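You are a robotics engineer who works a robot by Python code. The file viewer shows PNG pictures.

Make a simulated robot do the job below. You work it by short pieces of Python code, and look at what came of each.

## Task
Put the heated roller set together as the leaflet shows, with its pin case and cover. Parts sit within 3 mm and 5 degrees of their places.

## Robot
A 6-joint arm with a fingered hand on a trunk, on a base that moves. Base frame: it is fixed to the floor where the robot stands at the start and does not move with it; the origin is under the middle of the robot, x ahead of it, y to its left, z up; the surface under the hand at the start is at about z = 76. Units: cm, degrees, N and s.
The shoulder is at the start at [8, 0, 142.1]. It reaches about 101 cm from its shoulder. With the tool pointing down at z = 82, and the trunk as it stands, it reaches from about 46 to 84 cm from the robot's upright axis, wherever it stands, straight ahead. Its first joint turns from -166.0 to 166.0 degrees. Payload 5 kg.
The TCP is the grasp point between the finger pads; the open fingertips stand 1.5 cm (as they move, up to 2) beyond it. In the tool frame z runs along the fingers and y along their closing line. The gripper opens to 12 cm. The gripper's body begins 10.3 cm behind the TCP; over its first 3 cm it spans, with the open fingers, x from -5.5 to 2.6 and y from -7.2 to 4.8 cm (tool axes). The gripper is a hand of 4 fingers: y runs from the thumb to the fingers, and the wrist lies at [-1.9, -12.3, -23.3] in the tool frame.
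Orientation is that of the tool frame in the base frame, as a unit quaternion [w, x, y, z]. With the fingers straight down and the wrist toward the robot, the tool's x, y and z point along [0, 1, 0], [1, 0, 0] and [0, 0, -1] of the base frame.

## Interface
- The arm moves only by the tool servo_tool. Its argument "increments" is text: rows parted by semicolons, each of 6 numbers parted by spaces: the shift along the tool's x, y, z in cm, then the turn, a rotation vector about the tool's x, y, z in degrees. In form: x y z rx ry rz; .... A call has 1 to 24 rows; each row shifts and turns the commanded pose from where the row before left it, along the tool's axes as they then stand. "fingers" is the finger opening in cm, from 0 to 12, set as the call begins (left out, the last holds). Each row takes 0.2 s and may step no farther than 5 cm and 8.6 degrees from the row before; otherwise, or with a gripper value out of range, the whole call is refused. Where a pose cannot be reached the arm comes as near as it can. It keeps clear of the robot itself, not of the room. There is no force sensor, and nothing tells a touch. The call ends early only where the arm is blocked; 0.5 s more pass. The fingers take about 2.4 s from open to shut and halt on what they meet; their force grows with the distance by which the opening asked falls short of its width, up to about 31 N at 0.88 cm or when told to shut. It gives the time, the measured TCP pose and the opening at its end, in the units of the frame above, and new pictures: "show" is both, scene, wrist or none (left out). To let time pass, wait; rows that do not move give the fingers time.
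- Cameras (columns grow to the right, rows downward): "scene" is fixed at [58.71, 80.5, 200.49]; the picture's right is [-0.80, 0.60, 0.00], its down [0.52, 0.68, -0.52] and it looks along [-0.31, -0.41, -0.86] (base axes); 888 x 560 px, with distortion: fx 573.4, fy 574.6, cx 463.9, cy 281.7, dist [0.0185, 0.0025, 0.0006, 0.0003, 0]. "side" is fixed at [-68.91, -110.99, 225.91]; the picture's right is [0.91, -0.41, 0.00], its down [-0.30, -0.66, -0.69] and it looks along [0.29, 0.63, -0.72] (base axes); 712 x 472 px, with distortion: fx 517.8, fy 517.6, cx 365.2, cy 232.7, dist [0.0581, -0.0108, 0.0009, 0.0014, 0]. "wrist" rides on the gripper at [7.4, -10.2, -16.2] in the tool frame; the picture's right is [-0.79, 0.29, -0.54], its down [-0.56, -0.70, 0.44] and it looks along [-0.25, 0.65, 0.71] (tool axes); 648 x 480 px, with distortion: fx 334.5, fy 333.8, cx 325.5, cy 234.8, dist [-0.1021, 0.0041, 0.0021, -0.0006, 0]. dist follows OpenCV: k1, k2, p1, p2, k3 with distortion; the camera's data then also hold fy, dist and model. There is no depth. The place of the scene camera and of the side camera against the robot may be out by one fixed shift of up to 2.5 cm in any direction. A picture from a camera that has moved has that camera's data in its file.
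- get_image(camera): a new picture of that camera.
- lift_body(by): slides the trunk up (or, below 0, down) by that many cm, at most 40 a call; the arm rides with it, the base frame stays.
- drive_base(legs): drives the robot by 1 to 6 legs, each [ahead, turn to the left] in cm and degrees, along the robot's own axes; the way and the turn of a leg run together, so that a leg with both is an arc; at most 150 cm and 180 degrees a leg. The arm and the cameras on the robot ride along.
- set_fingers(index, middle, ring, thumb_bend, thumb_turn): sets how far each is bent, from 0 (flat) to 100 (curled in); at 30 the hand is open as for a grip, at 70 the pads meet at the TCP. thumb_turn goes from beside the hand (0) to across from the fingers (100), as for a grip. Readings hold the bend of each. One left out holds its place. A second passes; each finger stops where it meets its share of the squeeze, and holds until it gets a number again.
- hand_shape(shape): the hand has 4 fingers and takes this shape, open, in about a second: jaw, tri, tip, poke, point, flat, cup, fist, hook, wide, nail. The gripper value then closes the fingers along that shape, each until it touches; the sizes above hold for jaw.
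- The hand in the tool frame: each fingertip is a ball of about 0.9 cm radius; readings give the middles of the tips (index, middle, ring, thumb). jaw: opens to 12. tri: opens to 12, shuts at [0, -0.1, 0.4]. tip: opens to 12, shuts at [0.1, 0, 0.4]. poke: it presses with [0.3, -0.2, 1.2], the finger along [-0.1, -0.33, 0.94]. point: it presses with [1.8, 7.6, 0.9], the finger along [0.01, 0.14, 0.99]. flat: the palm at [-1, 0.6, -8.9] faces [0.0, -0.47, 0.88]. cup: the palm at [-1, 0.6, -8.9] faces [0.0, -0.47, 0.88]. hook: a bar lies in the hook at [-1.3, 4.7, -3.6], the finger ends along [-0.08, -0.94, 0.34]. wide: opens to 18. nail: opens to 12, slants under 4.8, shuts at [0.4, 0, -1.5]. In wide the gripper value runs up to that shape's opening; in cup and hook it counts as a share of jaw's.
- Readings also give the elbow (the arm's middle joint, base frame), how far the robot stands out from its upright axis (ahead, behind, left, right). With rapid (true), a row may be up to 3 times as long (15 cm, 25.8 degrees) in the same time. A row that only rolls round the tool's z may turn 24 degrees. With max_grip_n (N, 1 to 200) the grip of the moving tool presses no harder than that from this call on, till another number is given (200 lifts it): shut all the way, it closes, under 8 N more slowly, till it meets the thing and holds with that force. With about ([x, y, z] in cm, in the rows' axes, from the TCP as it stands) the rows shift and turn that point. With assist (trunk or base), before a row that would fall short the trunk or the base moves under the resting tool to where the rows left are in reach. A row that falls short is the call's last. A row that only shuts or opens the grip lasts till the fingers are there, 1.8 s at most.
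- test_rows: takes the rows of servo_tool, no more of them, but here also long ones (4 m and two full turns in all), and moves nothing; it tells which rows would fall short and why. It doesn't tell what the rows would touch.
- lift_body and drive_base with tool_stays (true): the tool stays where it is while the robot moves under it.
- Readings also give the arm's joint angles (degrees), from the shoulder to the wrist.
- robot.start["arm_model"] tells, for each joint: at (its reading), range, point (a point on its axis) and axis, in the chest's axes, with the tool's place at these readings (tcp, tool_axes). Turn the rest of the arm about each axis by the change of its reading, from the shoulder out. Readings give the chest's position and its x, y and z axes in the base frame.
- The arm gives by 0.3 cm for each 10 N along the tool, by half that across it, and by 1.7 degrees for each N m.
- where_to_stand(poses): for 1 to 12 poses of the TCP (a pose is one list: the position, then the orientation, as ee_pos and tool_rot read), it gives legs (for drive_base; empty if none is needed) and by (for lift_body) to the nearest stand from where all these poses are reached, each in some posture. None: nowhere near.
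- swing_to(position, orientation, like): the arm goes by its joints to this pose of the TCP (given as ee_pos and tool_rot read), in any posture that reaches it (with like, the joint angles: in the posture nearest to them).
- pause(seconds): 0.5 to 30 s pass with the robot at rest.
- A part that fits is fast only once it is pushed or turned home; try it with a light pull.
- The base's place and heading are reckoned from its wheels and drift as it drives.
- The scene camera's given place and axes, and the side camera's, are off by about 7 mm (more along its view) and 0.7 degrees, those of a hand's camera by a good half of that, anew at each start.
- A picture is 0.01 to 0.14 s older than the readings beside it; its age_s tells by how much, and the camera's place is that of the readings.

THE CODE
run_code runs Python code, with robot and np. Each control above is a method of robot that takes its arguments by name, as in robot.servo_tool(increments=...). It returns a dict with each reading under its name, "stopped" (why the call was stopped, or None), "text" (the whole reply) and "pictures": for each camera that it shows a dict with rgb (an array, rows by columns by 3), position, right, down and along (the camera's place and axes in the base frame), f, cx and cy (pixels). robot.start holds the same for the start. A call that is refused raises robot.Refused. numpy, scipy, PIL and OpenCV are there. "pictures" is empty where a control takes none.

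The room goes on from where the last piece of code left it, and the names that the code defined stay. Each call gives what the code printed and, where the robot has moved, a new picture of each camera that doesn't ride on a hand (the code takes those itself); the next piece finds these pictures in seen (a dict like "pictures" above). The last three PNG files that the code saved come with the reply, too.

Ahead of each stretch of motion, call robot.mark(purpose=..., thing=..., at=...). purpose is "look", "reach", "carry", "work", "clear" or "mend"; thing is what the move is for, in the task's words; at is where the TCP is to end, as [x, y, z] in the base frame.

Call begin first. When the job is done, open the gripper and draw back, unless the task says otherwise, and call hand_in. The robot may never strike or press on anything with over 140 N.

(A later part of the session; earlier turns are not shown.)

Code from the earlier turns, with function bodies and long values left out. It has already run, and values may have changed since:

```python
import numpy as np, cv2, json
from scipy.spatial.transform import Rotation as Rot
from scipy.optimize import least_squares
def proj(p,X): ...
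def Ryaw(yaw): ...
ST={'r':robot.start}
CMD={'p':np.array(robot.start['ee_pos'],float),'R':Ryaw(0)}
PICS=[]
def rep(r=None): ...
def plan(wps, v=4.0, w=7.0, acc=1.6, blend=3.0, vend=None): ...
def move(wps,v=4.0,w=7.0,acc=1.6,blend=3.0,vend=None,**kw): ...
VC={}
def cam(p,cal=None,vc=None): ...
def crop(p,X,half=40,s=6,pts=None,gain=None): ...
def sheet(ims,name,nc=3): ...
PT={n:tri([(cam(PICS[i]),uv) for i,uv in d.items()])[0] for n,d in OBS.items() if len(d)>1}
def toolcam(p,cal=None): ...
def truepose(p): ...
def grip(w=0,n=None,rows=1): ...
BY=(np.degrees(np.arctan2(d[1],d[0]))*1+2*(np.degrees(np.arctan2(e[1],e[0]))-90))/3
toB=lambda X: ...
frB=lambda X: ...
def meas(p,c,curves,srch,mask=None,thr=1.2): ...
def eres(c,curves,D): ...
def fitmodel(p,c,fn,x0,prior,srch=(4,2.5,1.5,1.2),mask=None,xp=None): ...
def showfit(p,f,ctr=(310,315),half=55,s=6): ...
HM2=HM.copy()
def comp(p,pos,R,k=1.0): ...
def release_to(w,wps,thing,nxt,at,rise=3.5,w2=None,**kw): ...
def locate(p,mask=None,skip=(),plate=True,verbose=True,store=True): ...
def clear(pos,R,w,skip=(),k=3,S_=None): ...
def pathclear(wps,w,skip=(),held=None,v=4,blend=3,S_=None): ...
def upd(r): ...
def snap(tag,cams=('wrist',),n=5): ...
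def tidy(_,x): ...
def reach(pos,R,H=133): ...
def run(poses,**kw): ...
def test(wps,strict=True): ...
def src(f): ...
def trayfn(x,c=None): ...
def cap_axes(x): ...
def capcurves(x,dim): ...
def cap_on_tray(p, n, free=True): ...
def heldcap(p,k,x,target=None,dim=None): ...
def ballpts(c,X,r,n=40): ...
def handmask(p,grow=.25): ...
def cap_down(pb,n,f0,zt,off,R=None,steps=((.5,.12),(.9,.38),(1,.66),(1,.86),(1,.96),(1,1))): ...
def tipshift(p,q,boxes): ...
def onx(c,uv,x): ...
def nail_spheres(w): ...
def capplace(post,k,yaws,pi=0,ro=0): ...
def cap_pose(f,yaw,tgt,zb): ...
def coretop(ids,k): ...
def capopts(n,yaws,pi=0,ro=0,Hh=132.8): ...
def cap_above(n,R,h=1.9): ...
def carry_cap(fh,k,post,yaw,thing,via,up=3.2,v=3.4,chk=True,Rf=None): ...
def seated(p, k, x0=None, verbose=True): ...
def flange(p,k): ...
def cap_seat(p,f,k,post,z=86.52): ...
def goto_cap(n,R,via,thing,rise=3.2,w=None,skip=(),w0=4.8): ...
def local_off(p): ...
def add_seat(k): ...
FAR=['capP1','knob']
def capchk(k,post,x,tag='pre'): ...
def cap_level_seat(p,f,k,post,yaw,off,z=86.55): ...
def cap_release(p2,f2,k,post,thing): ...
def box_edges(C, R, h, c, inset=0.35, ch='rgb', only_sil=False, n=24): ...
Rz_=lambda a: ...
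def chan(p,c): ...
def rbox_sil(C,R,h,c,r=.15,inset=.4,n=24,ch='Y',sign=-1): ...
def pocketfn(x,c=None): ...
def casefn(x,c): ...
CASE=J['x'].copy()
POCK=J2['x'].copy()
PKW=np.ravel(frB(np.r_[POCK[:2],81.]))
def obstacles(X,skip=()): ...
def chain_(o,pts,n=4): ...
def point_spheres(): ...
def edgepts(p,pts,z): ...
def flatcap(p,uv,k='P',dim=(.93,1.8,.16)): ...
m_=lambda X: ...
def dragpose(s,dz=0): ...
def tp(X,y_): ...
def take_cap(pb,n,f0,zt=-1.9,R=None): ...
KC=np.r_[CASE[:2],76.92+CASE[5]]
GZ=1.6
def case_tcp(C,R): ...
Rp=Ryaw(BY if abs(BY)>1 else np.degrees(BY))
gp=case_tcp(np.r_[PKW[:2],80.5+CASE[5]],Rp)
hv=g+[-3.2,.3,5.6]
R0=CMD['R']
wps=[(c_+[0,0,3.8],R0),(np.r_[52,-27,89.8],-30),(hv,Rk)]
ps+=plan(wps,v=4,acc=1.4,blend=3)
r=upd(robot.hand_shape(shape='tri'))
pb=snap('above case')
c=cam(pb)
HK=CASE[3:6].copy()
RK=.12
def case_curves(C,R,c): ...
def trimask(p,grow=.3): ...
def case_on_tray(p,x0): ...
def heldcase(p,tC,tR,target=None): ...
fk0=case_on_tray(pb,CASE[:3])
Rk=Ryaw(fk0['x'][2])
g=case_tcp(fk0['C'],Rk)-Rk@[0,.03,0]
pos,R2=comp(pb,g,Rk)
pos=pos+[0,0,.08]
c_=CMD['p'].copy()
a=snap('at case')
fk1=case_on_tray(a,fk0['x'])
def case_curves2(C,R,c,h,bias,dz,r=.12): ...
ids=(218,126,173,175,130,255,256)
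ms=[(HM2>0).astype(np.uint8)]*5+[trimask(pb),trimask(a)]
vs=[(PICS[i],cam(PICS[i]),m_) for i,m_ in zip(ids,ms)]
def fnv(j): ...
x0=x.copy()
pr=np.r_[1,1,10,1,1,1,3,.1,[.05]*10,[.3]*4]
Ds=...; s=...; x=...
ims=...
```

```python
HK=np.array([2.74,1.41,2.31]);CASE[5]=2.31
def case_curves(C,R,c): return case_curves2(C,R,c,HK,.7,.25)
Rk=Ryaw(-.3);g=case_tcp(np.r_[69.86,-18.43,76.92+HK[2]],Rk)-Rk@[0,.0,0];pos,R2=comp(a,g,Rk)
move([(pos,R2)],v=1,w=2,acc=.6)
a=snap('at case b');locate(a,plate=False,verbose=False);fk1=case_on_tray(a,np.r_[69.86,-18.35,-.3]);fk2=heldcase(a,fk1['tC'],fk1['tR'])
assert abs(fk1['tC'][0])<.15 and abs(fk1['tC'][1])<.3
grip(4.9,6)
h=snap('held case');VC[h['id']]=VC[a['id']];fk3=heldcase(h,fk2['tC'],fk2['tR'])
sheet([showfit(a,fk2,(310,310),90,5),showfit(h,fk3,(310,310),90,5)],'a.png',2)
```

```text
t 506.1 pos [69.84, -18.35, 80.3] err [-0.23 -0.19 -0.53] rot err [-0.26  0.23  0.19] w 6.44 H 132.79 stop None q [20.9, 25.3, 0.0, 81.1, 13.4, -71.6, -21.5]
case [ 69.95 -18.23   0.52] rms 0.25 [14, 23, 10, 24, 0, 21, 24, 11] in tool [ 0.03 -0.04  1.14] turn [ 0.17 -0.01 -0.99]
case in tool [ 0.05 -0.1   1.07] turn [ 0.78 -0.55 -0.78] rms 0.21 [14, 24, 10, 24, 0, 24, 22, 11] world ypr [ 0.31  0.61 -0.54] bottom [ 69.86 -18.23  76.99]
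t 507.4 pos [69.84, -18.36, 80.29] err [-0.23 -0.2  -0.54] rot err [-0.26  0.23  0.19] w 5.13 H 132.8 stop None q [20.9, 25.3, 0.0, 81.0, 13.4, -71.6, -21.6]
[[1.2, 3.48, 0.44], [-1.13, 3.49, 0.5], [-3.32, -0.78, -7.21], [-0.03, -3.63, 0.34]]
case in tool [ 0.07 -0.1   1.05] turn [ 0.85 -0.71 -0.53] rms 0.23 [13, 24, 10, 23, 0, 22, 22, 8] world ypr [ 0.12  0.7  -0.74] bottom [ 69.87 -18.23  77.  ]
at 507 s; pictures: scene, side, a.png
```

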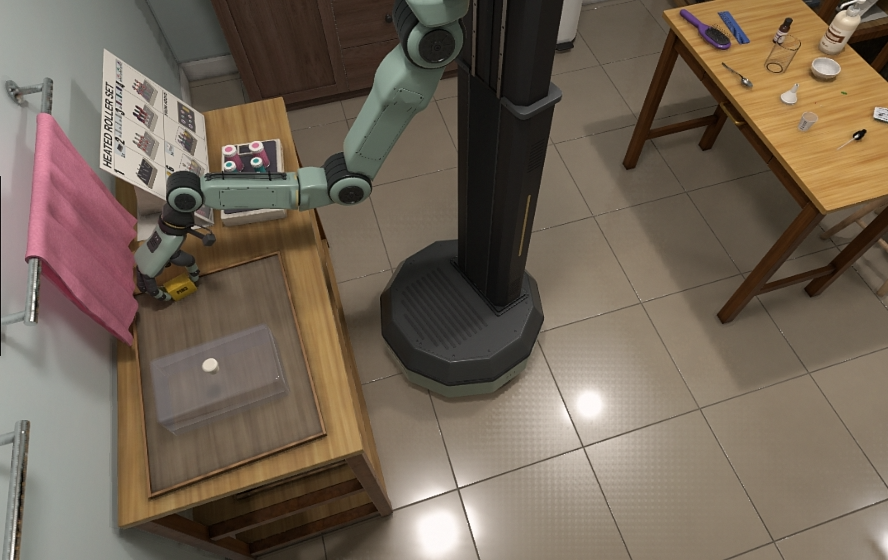

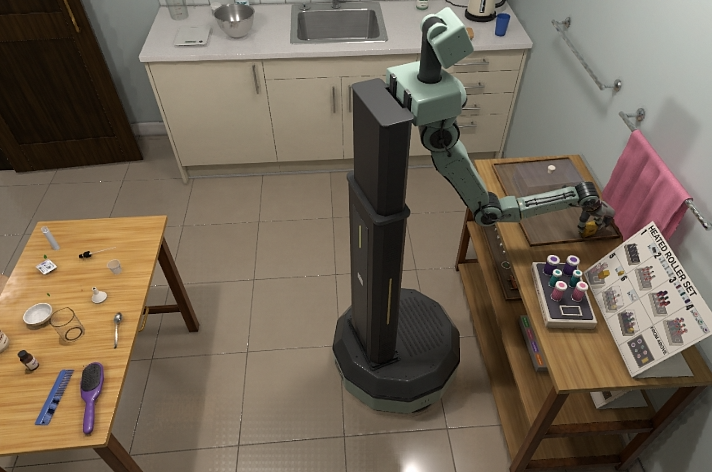

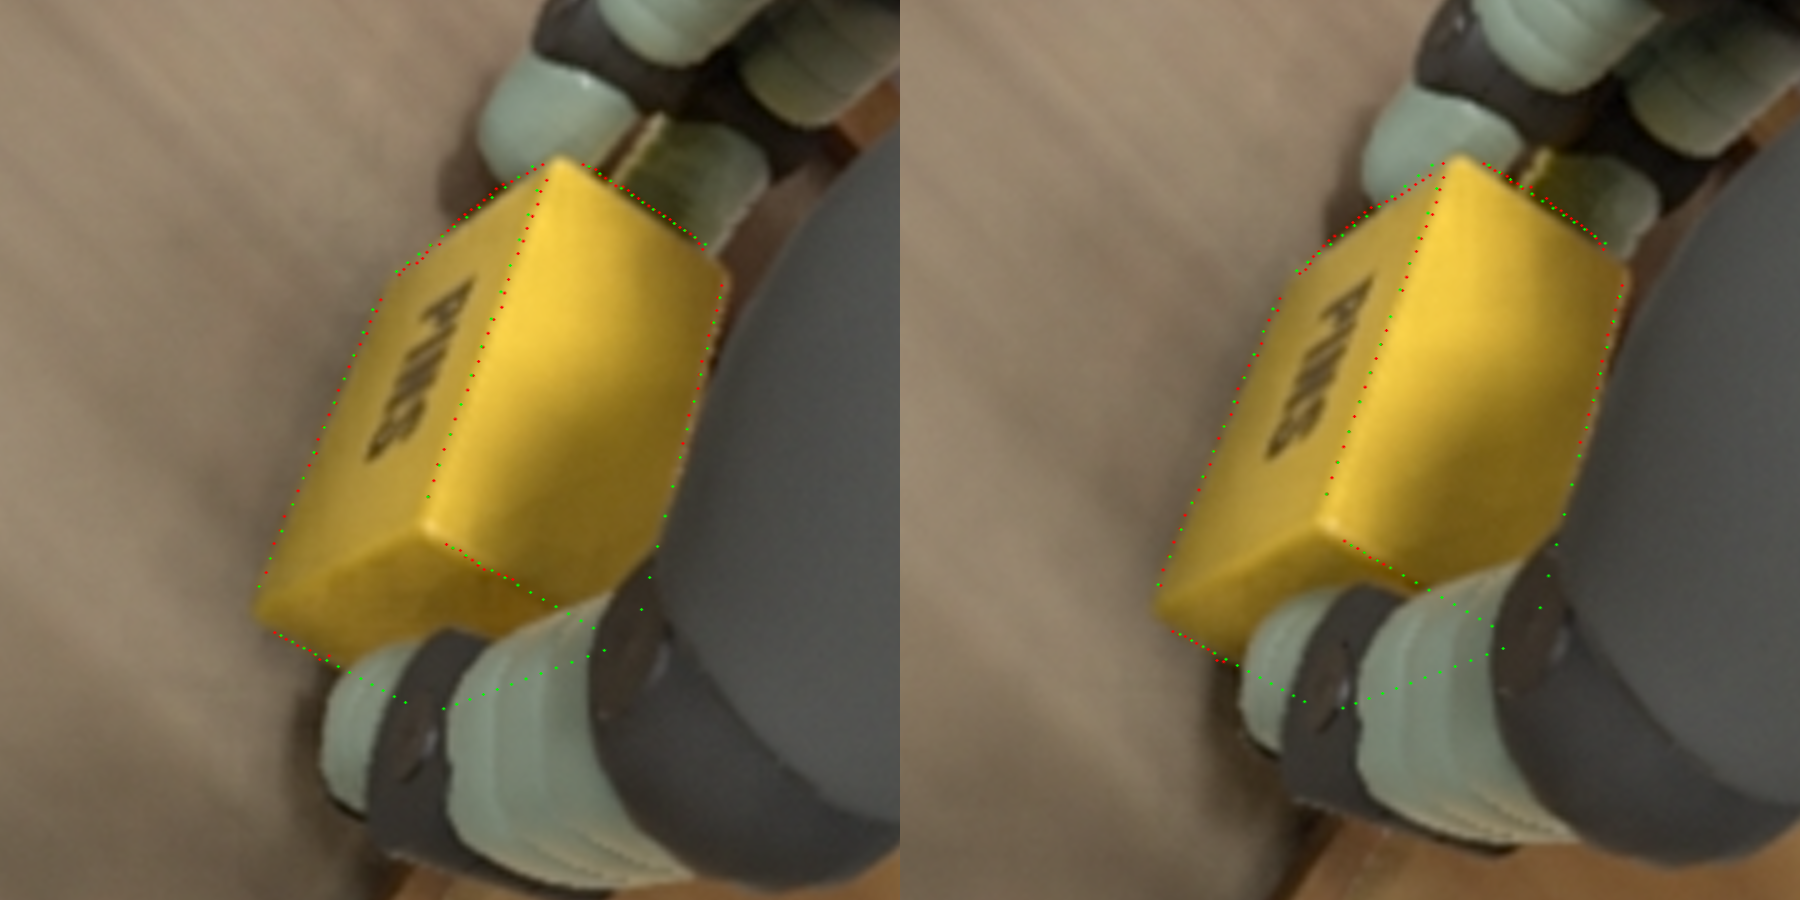

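```python
BYd=BY if abs(BY)>1 else np.degrees(BY)
def case_pose(tC,tR,B,yaw):
    R=Rz_(yaw)@tR.T;return np.array(B)+[0,0,HK[2]]-R@tC,R
tC=np.array([.05,-.05,1.12]);tR=Rot.from_rotvec(np.radians([.1,0,-.6])).as_matrix()@Ryaw(0).T
pos,R=case_pose(tC,tR,np.r_[PKW[:2],82.0],BYd);pos=pos+[.2,0,.3]
held=np.array([[x_,y_,z_,1.42] for x_ in(0,) for y_ in(-1.4,0,1.4) for z_ in(.2,2.05)])
wps=[(CMD['p']+[0,0,5],CMD['R']),(np.r_[52.5,-28.5,93],-14),(pos+[.8,.9,7.6],R),(pos+[0,0,2.5],R),(pos,R)]
pathclear(wps,5.2,['box'],held=held,blend=3.5);test(wps)
robot.mark(purpose='carry',thing='pin case',at=tidy(0,pos-[0,0,1.6]))
move(wps,v=3.6,acc=1.2,blend=3.5)
def casechk(tC,tR,tag):
    p=snap(tag);locate(p,mask=((HM2>0)|(trimask(p)>0)).astype(np.uint8),skip=FAR);return p,heldcase(p,tC,tR,True)
p,f=casechk(fk3['tC'],fk3['tR'],'pre case')
c=cam(p);sheet([showfit(p,f,(300,320),90,5),crop(p,(300,320),90,5,[proj(c,np.vstack([cv[0] for cv in pocketfn(POCK)]))])],'a.png',2)
```

```text
[((1.9, 0.53), 'postU2'), ((2.0, 0.62), 'postT2'), ((2.07, 0.0), 'rim'), ((2.07, 0.72), 'postP2'), ((2.54, 0.0), 'towel')]
t 511.7 pos [36.61, -47.62, 85.54] err [-0.23 -0.14 -0.19] rot err [-0.26  0.57 -0.01] w 5.17 H 132.8 stop None q [66.7, 17.7, 0.0, 102.3, 23.0, -90.4, -35.3]
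view 259 vc [-0.02 -0.01 -0.01 -0.19  0.27  0.06] sd [0.01 0.02 0.02] plate n 70 rms 0.12 capU4[ 0.3 -0.2] capT3[-1.6  0. ] capT4[-0.5 -0.4] capP4[-0.3  0.6] capP3[-1.3  0.2]
  true-cmd [-0.24 -0.11 -0.22] [-0.49  0.79  0.11]
case in tool [ 0.16 -0.26  0.89] turn [1.5  1.08 0.3 ] rms 0.10 [8, 24, 11, 24, 0, 21, 23, 7] world ypr [-26.45   1.56   1.1 ] bottom [ 36.37 -47.3   82.3 ] in B [-0.27 -0.   82.3 ]
at 512 s; pictures: scene, side, a.png
```

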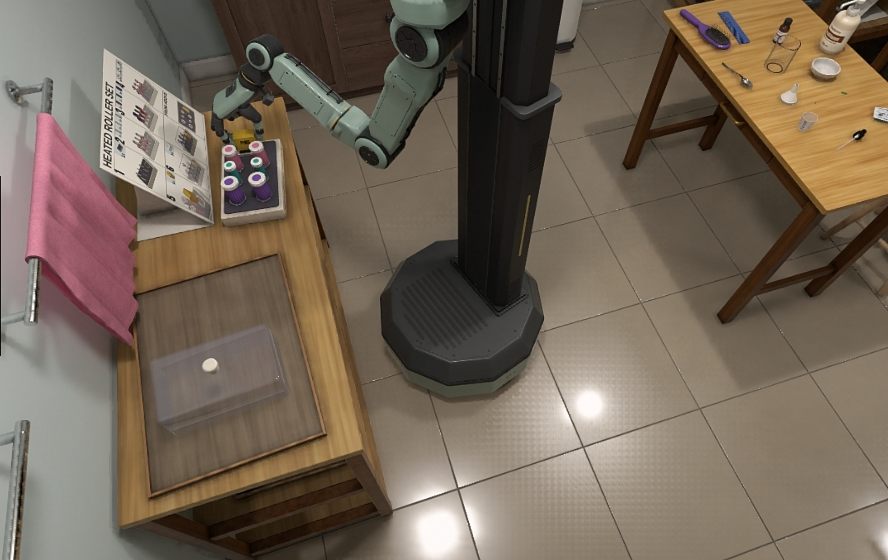

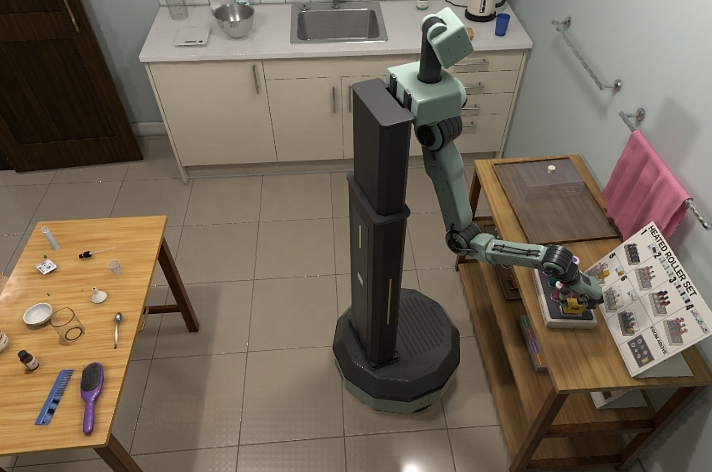

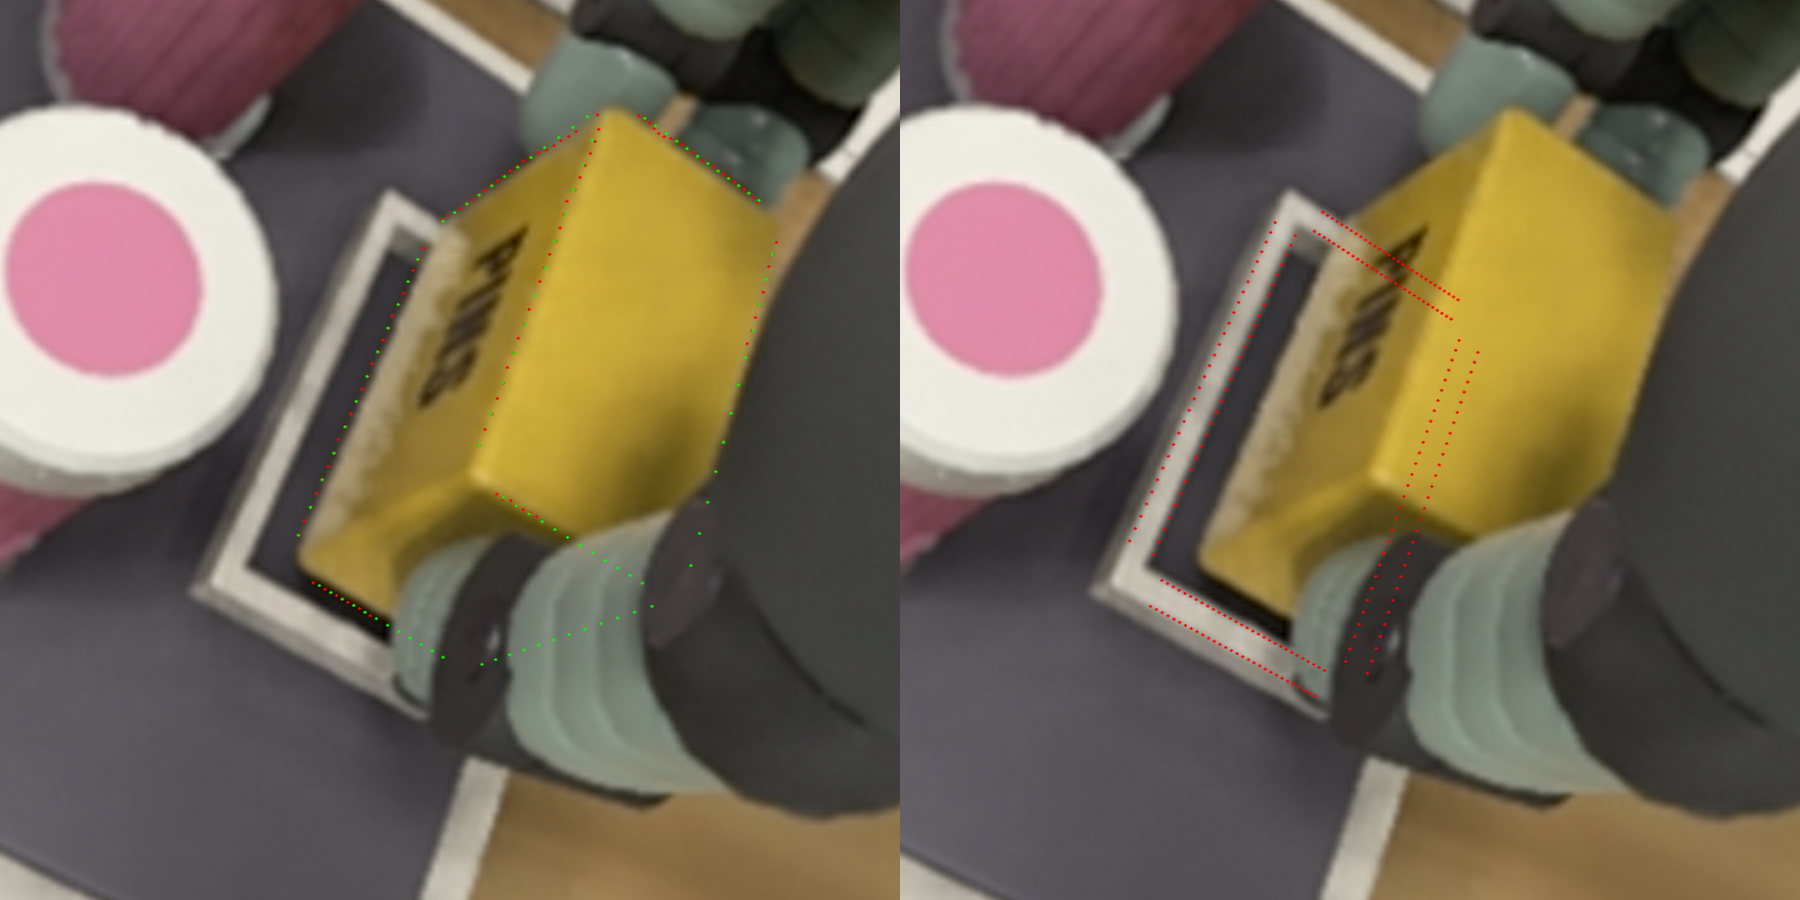

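```python
def heldcase(p,tC,tR,target=None):
    c=toolcam(p);RR=lambda y:Rot.from_rotvec(np.radians(y[3:6])).as_matrix()@tR
    f=fitmodel(p,c,lambda y:case_curves2(y[:3],RR(y),c,HK,y[6],y[7]),np.r_[tC,0,0,0,.8,.25],np.array([.3,.04,.01,3,3,3.,3,.2]),mask=trimask(p))
    f['tC']=f['x'][:3];f['tR']=RR(f['x']);a_,Rr=truepose(p);f['C']=a_+Rr@f['tC'];f['R']=Rr@f['tR'];f['B']=f['C']-f['R'][:,2]*HK[2]
    e=Rot.from_matrix(f['R']).as_euler('zyx',degrees=True)
    print('case in tool',f['tC'],'turn',np.degrees(Rot.from_matrix(f['tR']@Ryaw(0)).as_rotvec()),f['x'][6:],'rms %.2f'%f['rms'],'world ypr',e,'bottom',f['B'],*(['in B',np.ravel(toB(f['B']))-np.r_[POCK[:2],0]] if target else []));return f
tC0=np.array([.03,-.04,1.14]);tR0=Ryaw(0).T
f_a=heldcase(a,tC0,tR0);f_h=heldcase(h,tC0,tR0);f=heldcase(p,tC0,tR0,True)
print('text shift',tipshift(h,p,[(296,274,316,314)]),tipshift(a,h,[(296,274,316,314)]))
def pocket_local(p,f):
    c=cam(p);m=trimask(p);cv2.fillConvexPoly(m,cv2.convexHull(np.round(proj(c,f['C']+(np.array([[i,j,k] for i in(-1,1) for j in(-1,1) for k in(-1,1)])*(HK+.12))@f['R'].T)).astype(np.int32)),1)
    g=fitmodel(p,c,lambda y:pocketfn(np.r_[y[:2],POCK[2:]]),POCK[:2],np.array([1,1.]),srch=(1.5,1.2,1),mask=m);print('pocket shift',g['x']-POCK[:2],'rms %.2f'%g['rms'],g['n']);return g
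g=pocket_local(p,f)
sheet([showfit(p,f,(300,320),90,5),showfit(p,g,(300,320),90,5)],'a.png',2)
```

```text
case in tool [ 0.04 -0.07  1.14] turn [-0.98 -1.91 -0.79] [ 1.15 -0.01] rms 0.17 world ypr [ 0.3  -1.15 -1.91] bottom [ 69.96 -18.3   76.92]
case in tool [-0.05 -0.02  1.14] turn [2.4  0.43 0.85] [1.4  0.53] rms 0.17 world ypr [-1.28  2.24  0.43] bottom [ 69.89 -18.31  76.91]
case in tool [ 0.04 -0.12  1.14] turn [0.99 0.43 0.33] [1.47 0.2 ] rms 0.09 world ypr [-26.46   1.4    0.3 ] bottom [ 36.45 -47.5   82.06] in B [-0.12 -0.15 82.06]
text shift [array([ 0.62, -0.12])] [array([-0.12, -0.38])]
pocket shift [0.01 0.04] rms 0.18 [3, 21, 30, 0, 4, 24, 30, 0]
at 512 s; pictures: a.png
```

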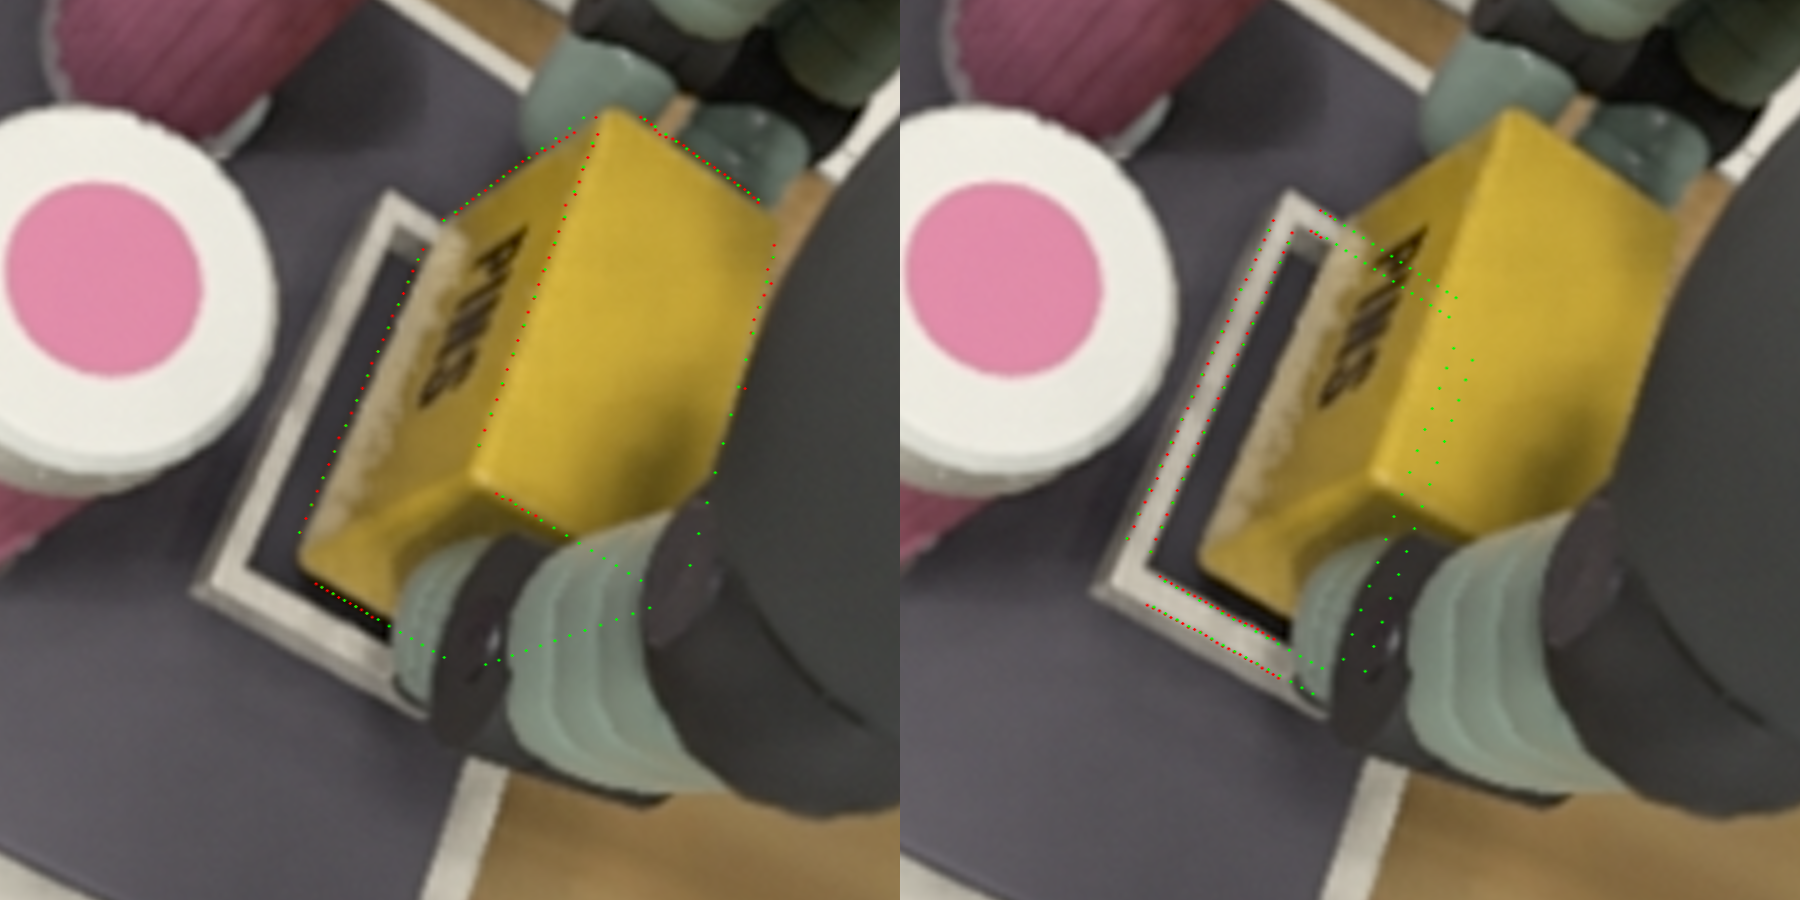

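```python
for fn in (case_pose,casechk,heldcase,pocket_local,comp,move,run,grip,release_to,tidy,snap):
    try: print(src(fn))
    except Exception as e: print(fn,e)
print(CMD, f)
rep(ST['r'])
```

```text
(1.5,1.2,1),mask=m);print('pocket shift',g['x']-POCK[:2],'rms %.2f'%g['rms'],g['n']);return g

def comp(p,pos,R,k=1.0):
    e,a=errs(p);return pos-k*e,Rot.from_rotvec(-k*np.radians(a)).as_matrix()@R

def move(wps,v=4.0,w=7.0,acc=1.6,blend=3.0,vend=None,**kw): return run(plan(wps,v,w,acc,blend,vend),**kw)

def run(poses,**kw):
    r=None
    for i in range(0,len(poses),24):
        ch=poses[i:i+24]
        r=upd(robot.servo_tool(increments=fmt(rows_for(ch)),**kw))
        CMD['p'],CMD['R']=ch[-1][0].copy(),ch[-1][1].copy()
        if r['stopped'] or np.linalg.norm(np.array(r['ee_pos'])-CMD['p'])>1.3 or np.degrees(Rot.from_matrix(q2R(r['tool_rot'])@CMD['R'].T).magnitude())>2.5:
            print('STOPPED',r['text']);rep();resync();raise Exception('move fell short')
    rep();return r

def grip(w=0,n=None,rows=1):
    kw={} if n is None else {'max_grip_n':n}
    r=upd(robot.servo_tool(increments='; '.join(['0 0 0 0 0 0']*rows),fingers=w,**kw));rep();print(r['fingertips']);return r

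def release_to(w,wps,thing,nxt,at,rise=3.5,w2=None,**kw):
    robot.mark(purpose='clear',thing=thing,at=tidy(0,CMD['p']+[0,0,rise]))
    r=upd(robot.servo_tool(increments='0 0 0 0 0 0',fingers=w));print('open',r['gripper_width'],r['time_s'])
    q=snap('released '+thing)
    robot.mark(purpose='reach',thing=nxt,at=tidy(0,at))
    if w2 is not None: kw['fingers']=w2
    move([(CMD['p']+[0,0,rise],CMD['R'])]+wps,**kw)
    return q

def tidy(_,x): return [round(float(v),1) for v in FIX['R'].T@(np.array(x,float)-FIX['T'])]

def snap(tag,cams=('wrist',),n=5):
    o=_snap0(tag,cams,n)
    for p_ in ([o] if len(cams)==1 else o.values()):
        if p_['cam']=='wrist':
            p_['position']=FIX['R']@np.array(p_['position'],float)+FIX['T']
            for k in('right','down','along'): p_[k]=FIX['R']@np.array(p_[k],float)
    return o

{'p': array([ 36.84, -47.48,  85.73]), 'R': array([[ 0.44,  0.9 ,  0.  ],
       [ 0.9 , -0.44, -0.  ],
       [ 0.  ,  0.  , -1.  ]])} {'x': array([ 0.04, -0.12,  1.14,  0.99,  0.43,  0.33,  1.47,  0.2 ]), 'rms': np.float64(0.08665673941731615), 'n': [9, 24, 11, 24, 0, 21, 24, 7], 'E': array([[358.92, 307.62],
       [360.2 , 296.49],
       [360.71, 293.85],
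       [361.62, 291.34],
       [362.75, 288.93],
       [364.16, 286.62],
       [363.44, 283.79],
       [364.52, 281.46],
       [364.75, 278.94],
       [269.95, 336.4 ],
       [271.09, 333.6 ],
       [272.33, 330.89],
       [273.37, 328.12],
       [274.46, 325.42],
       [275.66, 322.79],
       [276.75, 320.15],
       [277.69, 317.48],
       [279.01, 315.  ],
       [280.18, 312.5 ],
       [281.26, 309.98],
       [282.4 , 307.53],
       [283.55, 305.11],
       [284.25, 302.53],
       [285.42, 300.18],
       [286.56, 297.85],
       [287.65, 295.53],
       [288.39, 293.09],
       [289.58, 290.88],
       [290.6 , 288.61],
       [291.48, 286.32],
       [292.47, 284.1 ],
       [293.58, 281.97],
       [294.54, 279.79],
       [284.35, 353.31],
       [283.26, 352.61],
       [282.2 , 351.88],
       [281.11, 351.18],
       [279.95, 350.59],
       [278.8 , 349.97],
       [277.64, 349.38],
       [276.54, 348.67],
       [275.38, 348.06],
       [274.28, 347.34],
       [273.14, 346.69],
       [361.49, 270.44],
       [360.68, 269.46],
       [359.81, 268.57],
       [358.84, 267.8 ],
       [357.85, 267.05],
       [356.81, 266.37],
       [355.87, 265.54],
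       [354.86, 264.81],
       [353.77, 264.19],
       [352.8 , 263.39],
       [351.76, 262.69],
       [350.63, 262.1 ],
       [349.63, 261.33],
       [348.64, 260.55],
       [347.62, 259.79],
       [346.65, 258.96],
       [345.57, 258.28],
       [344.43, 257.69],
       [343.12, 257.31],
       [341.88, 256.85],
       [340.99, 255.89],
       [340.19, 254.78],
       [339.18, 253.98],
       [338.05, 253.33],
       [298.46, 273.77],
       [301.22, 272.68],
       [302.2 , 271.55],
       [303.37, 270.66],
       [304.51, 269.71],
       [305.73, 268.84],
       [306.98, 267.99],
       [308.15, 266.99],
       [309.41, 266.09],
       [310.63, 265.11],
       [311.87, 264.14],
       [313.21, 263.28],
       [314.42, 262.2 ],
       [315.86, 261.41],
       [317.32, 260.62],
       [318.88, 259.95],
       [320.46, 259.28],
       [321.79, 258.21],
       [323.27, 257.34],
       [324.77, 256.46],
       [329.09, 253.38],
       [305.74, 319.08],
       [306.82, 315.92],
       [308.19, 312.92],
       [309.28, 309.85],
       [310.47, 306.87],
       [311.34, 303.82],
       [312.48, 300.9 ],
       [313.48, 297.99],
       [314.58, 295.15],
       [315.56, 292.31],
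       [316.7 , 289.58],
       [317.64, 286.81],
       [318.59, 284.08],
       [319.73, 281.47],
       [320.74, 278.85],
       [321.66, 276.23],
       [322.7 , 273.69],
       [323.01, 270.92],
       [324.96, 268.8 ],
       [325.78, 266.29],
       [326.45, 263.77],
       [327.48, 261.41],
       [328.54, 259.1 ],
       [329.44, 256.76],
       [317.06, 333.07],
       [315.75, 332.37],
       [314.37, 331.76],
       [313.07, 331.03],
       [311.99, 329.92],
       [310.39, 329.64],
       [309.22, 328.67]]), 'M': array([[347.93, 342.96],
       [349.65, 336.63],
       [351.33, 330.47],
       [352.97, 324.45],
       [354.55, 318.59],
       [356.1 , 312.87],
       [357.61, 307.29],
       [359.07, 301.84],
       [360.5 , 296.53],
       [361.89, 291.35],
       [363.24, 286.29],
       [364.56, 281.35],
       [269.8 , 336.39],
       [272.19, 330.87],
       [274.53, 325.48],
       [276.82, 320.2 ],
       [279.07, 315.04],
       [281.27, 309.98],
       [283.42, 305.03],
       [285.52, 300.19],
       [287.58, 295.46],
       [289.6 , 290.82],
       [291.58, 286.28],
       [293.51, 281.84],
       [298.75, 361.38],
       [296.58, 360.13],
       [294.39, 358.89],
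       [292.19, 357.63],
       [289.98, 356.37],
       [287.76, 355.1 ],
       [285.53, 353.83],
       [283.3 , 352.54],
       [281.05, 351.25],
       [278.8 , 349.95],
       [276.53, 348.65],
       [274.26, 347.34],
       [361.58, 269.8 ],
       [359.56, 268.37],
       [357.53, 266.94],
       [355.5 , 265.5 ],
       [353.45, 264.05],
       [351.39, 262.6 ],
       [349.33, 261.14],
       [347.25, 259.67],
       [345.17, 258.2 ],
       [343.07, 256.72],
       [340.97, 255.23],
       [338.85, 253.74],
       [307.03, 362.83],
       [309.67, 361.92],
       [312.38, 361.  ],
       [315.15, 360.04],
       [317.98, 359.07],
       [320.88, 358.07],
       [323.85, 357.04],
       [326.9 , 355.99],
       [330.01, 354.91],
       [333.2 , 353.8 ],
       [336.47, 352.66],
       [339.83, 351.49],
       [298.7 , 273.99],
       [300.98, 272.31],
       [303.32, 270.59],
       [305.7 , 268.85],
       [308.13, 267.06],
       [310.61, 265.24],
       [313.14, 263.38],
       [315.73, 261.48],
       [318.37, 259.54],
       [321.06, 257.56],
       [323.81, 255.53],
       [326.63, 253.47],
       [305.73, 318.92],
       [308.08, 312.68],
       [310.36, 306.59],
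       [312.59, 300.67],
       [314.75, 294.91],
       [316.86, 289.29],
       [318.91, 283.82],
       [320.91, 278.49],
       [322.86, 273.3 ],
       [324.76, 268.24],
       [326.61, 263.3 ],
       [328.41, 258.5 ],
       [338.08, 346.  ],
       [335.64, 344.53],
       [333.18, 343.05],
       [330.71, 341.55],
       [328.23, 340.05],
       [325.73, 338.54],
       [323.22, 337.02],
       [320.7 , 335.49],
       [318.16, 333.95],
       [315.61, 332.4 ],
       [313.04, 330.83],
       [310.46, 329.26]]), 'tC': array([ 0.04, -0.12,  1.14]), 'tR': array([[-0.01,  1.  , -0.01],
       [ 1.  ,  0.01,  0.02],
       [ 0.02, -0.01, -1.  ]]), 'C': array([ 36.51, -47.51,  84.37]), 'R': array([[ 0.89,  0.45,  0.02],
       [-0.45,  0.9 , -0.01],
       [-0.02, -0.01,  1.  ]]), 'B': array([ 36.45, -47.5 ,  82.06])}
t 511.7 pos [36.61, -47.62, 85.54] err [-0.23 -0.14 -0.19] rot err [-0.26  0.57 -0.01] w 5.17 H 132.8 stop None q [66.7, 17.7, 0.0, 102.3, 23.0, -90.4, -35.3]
at 512 s; pictures: none, as the robot has not moved
```

```python
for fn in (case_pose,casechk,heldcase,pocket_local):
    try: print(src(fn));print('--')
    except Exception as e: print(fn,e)
p=snap('case above pocket again')
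f=casechk(tC0,tR0,'again')
```

```text
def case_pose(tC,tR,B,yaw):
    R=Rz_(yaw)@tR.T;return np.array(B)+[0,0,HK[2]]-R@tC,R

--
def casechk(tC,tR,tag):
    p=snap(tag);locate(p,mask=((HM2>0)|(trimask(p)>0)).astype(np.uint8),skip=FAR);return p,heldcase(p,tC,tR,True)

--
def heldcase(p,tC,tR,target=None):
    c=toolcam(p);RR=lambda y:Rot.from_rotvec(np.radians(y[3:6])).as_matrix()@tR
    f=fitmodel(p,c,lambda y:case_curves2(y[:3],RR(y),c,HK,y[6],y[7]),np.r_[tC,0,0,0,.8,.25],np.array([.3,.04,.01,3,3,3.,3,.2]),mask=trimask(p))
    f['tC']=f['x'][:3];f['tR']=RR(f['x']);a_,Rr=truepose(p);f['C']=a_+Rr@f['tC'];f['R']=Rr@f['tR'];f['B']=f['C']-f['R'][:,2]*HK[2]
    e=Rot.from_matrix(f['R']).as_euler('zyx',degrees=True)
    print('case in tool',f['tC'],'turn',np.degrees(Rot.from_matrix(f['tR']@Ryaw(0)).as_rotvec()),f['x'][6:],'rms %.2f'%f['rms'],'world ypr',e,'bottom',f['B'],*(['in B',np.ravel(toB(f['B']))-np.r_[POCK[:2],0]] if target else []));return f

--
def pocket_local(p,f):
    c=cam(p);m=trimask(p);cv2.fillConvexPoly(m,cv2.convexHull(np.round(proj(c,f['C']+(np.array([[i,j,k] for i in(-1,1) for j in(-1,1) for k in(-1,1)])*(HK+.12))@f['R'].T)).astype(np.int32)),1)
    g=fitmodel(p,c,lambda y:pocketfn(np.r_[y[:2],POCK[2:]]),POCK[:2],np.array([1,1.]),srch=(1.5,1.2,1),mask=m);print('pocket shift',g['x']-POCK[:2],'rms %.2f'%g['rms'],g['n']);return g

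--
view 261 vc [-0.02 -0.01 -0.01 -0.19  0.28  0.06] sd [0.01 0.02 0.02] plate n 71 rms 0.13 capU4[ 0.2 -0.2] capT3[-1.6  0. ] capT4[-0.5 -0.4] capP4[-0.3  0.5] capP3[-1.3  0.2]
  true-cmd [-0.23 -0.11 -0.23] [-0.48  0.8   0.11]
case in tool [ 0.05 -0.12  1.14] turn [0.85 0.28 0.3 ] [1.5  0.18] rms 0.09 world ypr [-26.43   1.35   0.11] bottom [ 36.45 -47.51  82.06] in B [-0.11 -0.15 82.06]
at 512 s; pictures: none, as the robot has not moved
```

```python
p,f=f
g=pocket_local(p,f)
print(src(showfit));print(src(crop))
from PIL import Image
im=Image.fromarray(p['rgb'].astype(np.uint8)).crop((220,220,420,440)).resize((1000,1100),Image.LANCZOS);im.save('c1.png')
Image.fromarray(p['rgb'].astype(np.uint8)).save('c2.png')
```

```text
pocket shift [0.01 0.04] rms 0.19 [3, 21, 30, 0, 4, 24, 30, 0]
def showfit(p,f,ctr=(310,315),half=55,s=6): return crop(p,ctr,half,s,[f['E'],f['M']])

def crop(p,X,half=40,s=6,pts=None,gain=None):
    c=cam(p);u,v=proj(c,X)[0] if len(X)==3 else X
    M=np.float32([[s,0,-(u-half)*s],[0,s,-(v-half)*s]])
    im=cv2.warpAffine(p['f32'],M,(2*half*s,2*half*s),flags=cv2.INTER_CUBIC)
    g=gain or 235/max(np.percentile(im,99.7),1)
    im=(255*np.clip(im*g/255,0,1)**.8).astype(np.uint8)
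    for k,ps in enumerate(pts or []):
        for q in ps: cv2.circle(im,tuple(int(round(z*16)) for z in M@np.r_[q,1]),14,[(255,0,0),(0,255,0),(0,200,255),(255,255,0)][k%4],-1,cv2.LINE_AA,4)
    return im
at 512 s; pictures: c1.png, c2.png
```

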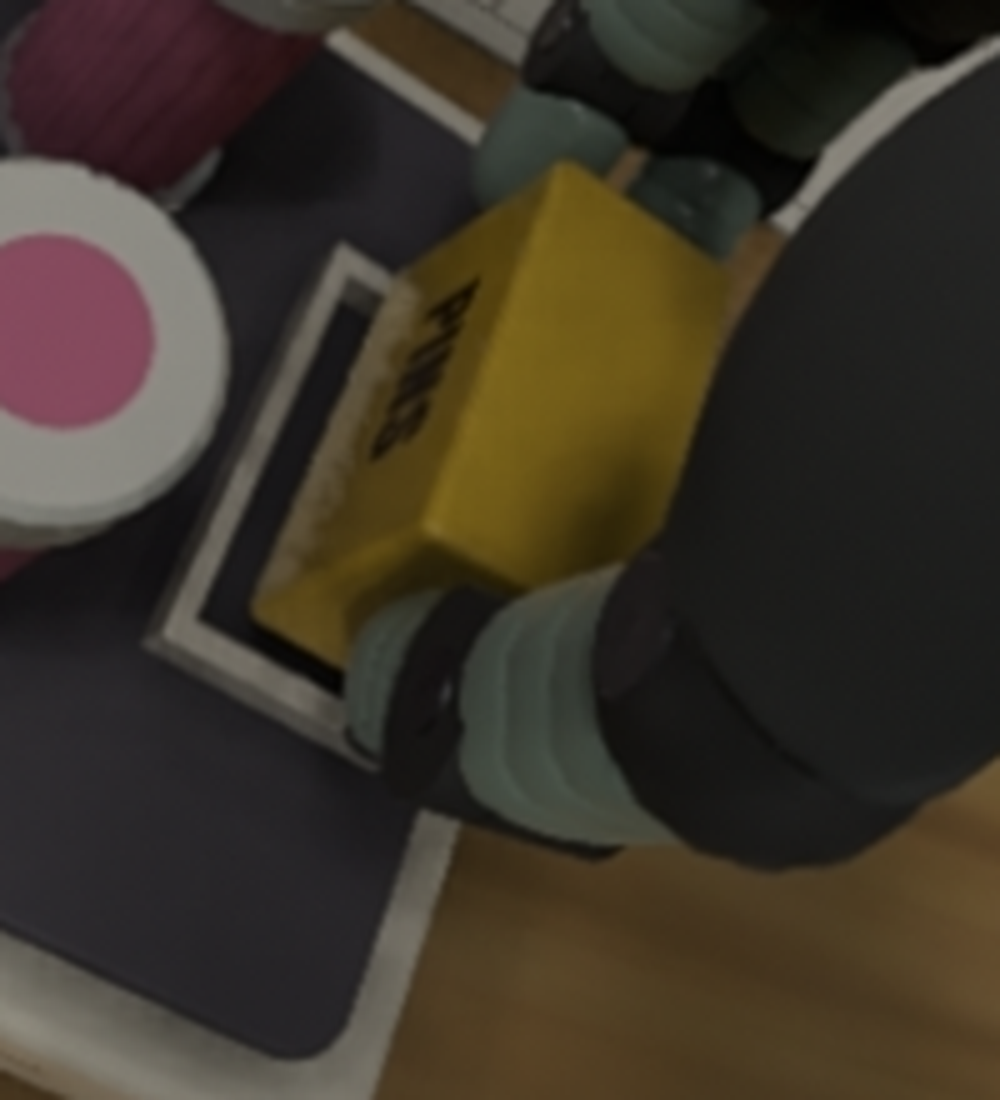

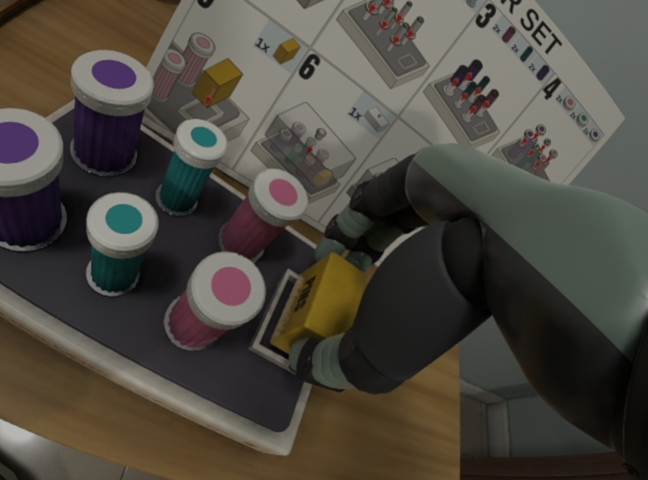

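```python
Rwant=Rz_(BY)
dR=Rot.from_matrix(Rwant@f['R'].T).as_rotvec();print(np.degrees(dR))
dRm=Rot.from_rotvec(dR*np.array([.7,.7,.7])).as_matrix()
a_,Rr=truepose(p)
Bnew=a_+dRm@(f['B']-a_)
tgt=np.ravel(frB([POCK[0]+.03,POCK[1]+.0,0]));tgt[2]=81.5
d=tgt-Bnew;print(d,tgt)
P1=CMD['p']+d;R1=dRm@CMD['R']
robot.mark(purpose='carry',thing='pin case',at=tidy(0,P1-[0,0,1.3]))
move([(P1,R1)],v=1.0,acc=.8)
p,f=casechk(tC0,tR0,'case at mouth');g=pocket_local(p,f)
Image.fromarray(crop(p,(310,320),80,6)).save('c1.png')
```

```text
[-0.1  -1.35  0.8 ]
[ 0.14  0.08 -0.55] [ 36.65 -47.43  81.5 ]
t 512.4 pos [36.84, -47.38, 84.9] err [-0.14  0.02 -0.28] rot err [ 0.09  0.21 -0.05] w 5.16 H 132.8 stop None q [67.1, 17.1, 0.0, 101.6, 24.6, -89.1, -36.0]
view 262 vc [ 0.05  0.17  0.05 -0.14  0.32  0.13] sd [0.01 0.02 0.02] plate n 66 rms 0.12 capU4[ 0.2 -0.3] capT3[-1.8 -0. ] capT4[-0.5 -0.4] capP4[-0.4  0.5] capP3[-1.5  0.3]
  true-cmd [-0.18 -0.03 -0.26] [-0.16  0.5   0.06]
case in tool [ 0.   -0.1   1.14] turn [ 1.23 -0.08 -0.81] [1.38 0.19] rms 0.09 world ypr [-24.81   0.61   0.18] bottom [ 36.7  -47.39  81.46] in B [ 0.06  0.06 81.46]
pocket shift [0.01 0.03] rms 0.15 [0, 15, 11, 0, 0, 17, 30, 0]
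at 512 s; pictures: scene, side, c1.png
```

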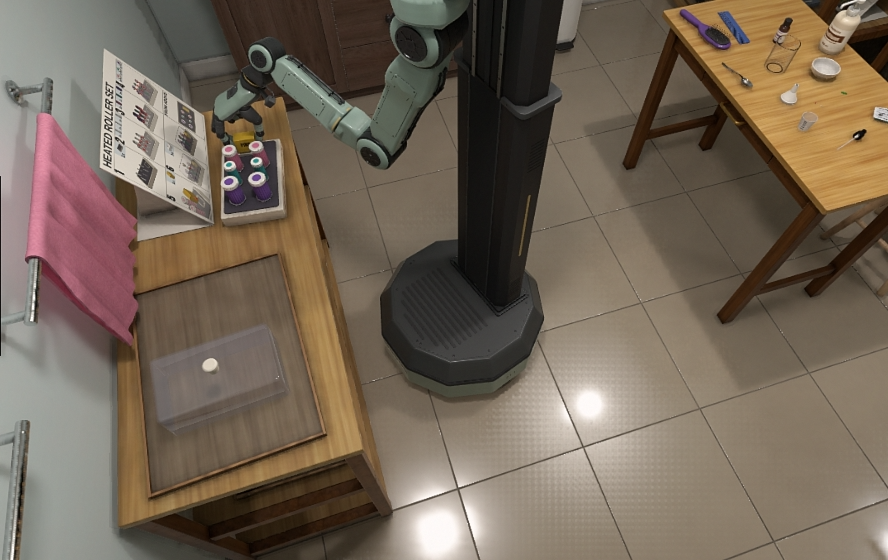

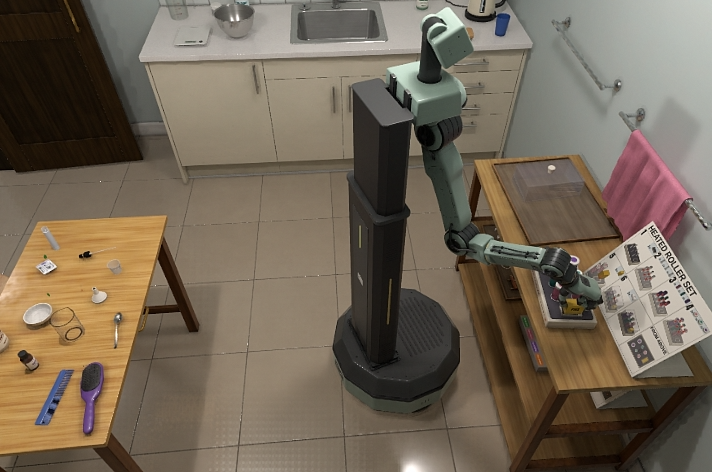

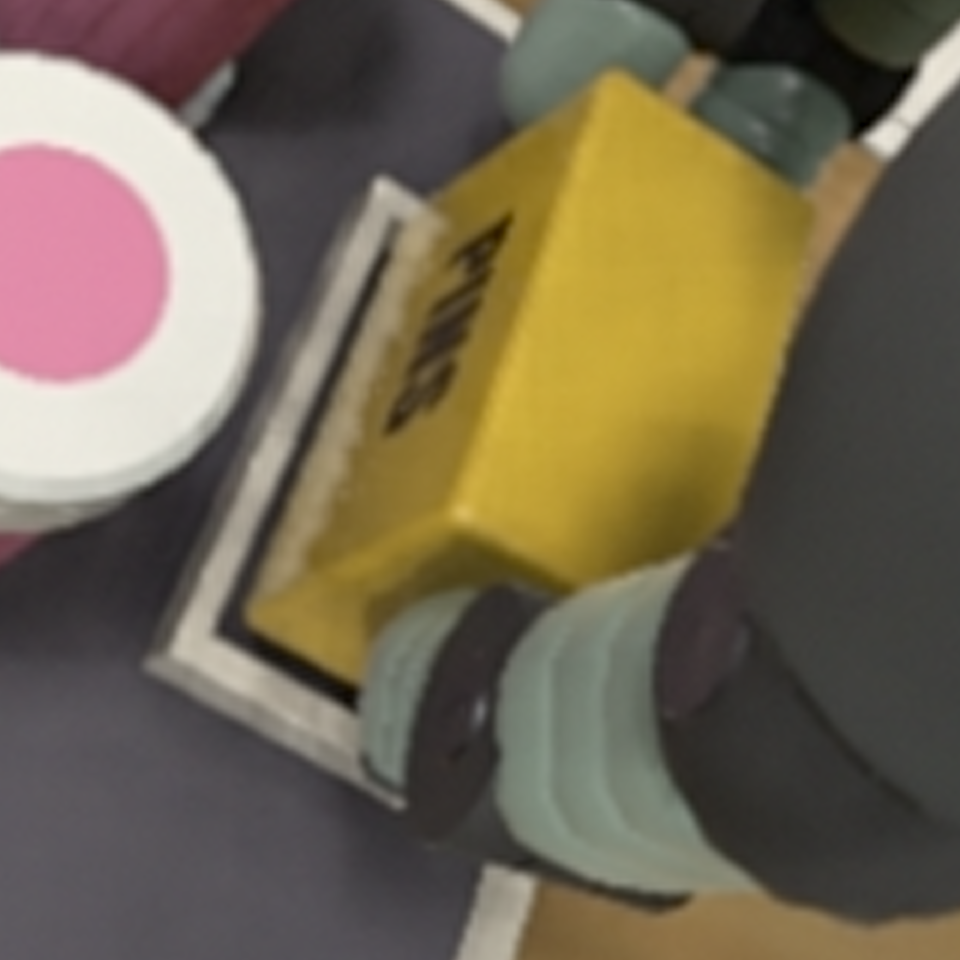

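```python
d=np.ravel(frB([-.04,-.02,0]))-np.ravel(frB([0,0,0]));d[2]=-.85
move([(CMD['p']+d,CMD['R'])],v=1.0,acc=.8)
p,f=casechk(tC0,tR0,'case in pocket')
Image.fromarray(crop(p,(310,320),80,6)).save('c1.png')
```

```text
t 513.2 pos [36.68, -47.44, 84.2] err [-0.26 -0.04 -0.13] rot err [-0.08 -0.17 -0.05] w 5.21 H 132.8 stop None q [67.2, 16.6, 0.0, 101.1, 24.7, -88.0, -36.6]
view 263 vc [ 0.03  0.08  0.05 -0.16  0.38  0.07] sd [0.01 0.02 0.02] plate n 65 rms 0.13 capU4[ 0.2 -0.5] capT3[-1.9 -0.1] capT4[-0.6 -0.5] capP4[-0.4  0.4] capP3[-1.5  0.3]
  true-cmd [-0.22  0.03 -0.09] [-0.27  0.41  0.06]
case in tool [-0.09 -0.06  0.91] turn [-4.41  0.61 -1.11] [1.54 0.5 ] rms 0.18 world ypr [-24.56  -4.88  -1.7 ] bottom [ 36.83 -47.5   81.03] in B [ 0.23  0.01 81.03]
at 513 s; pictures: scene, side, c1.png
```

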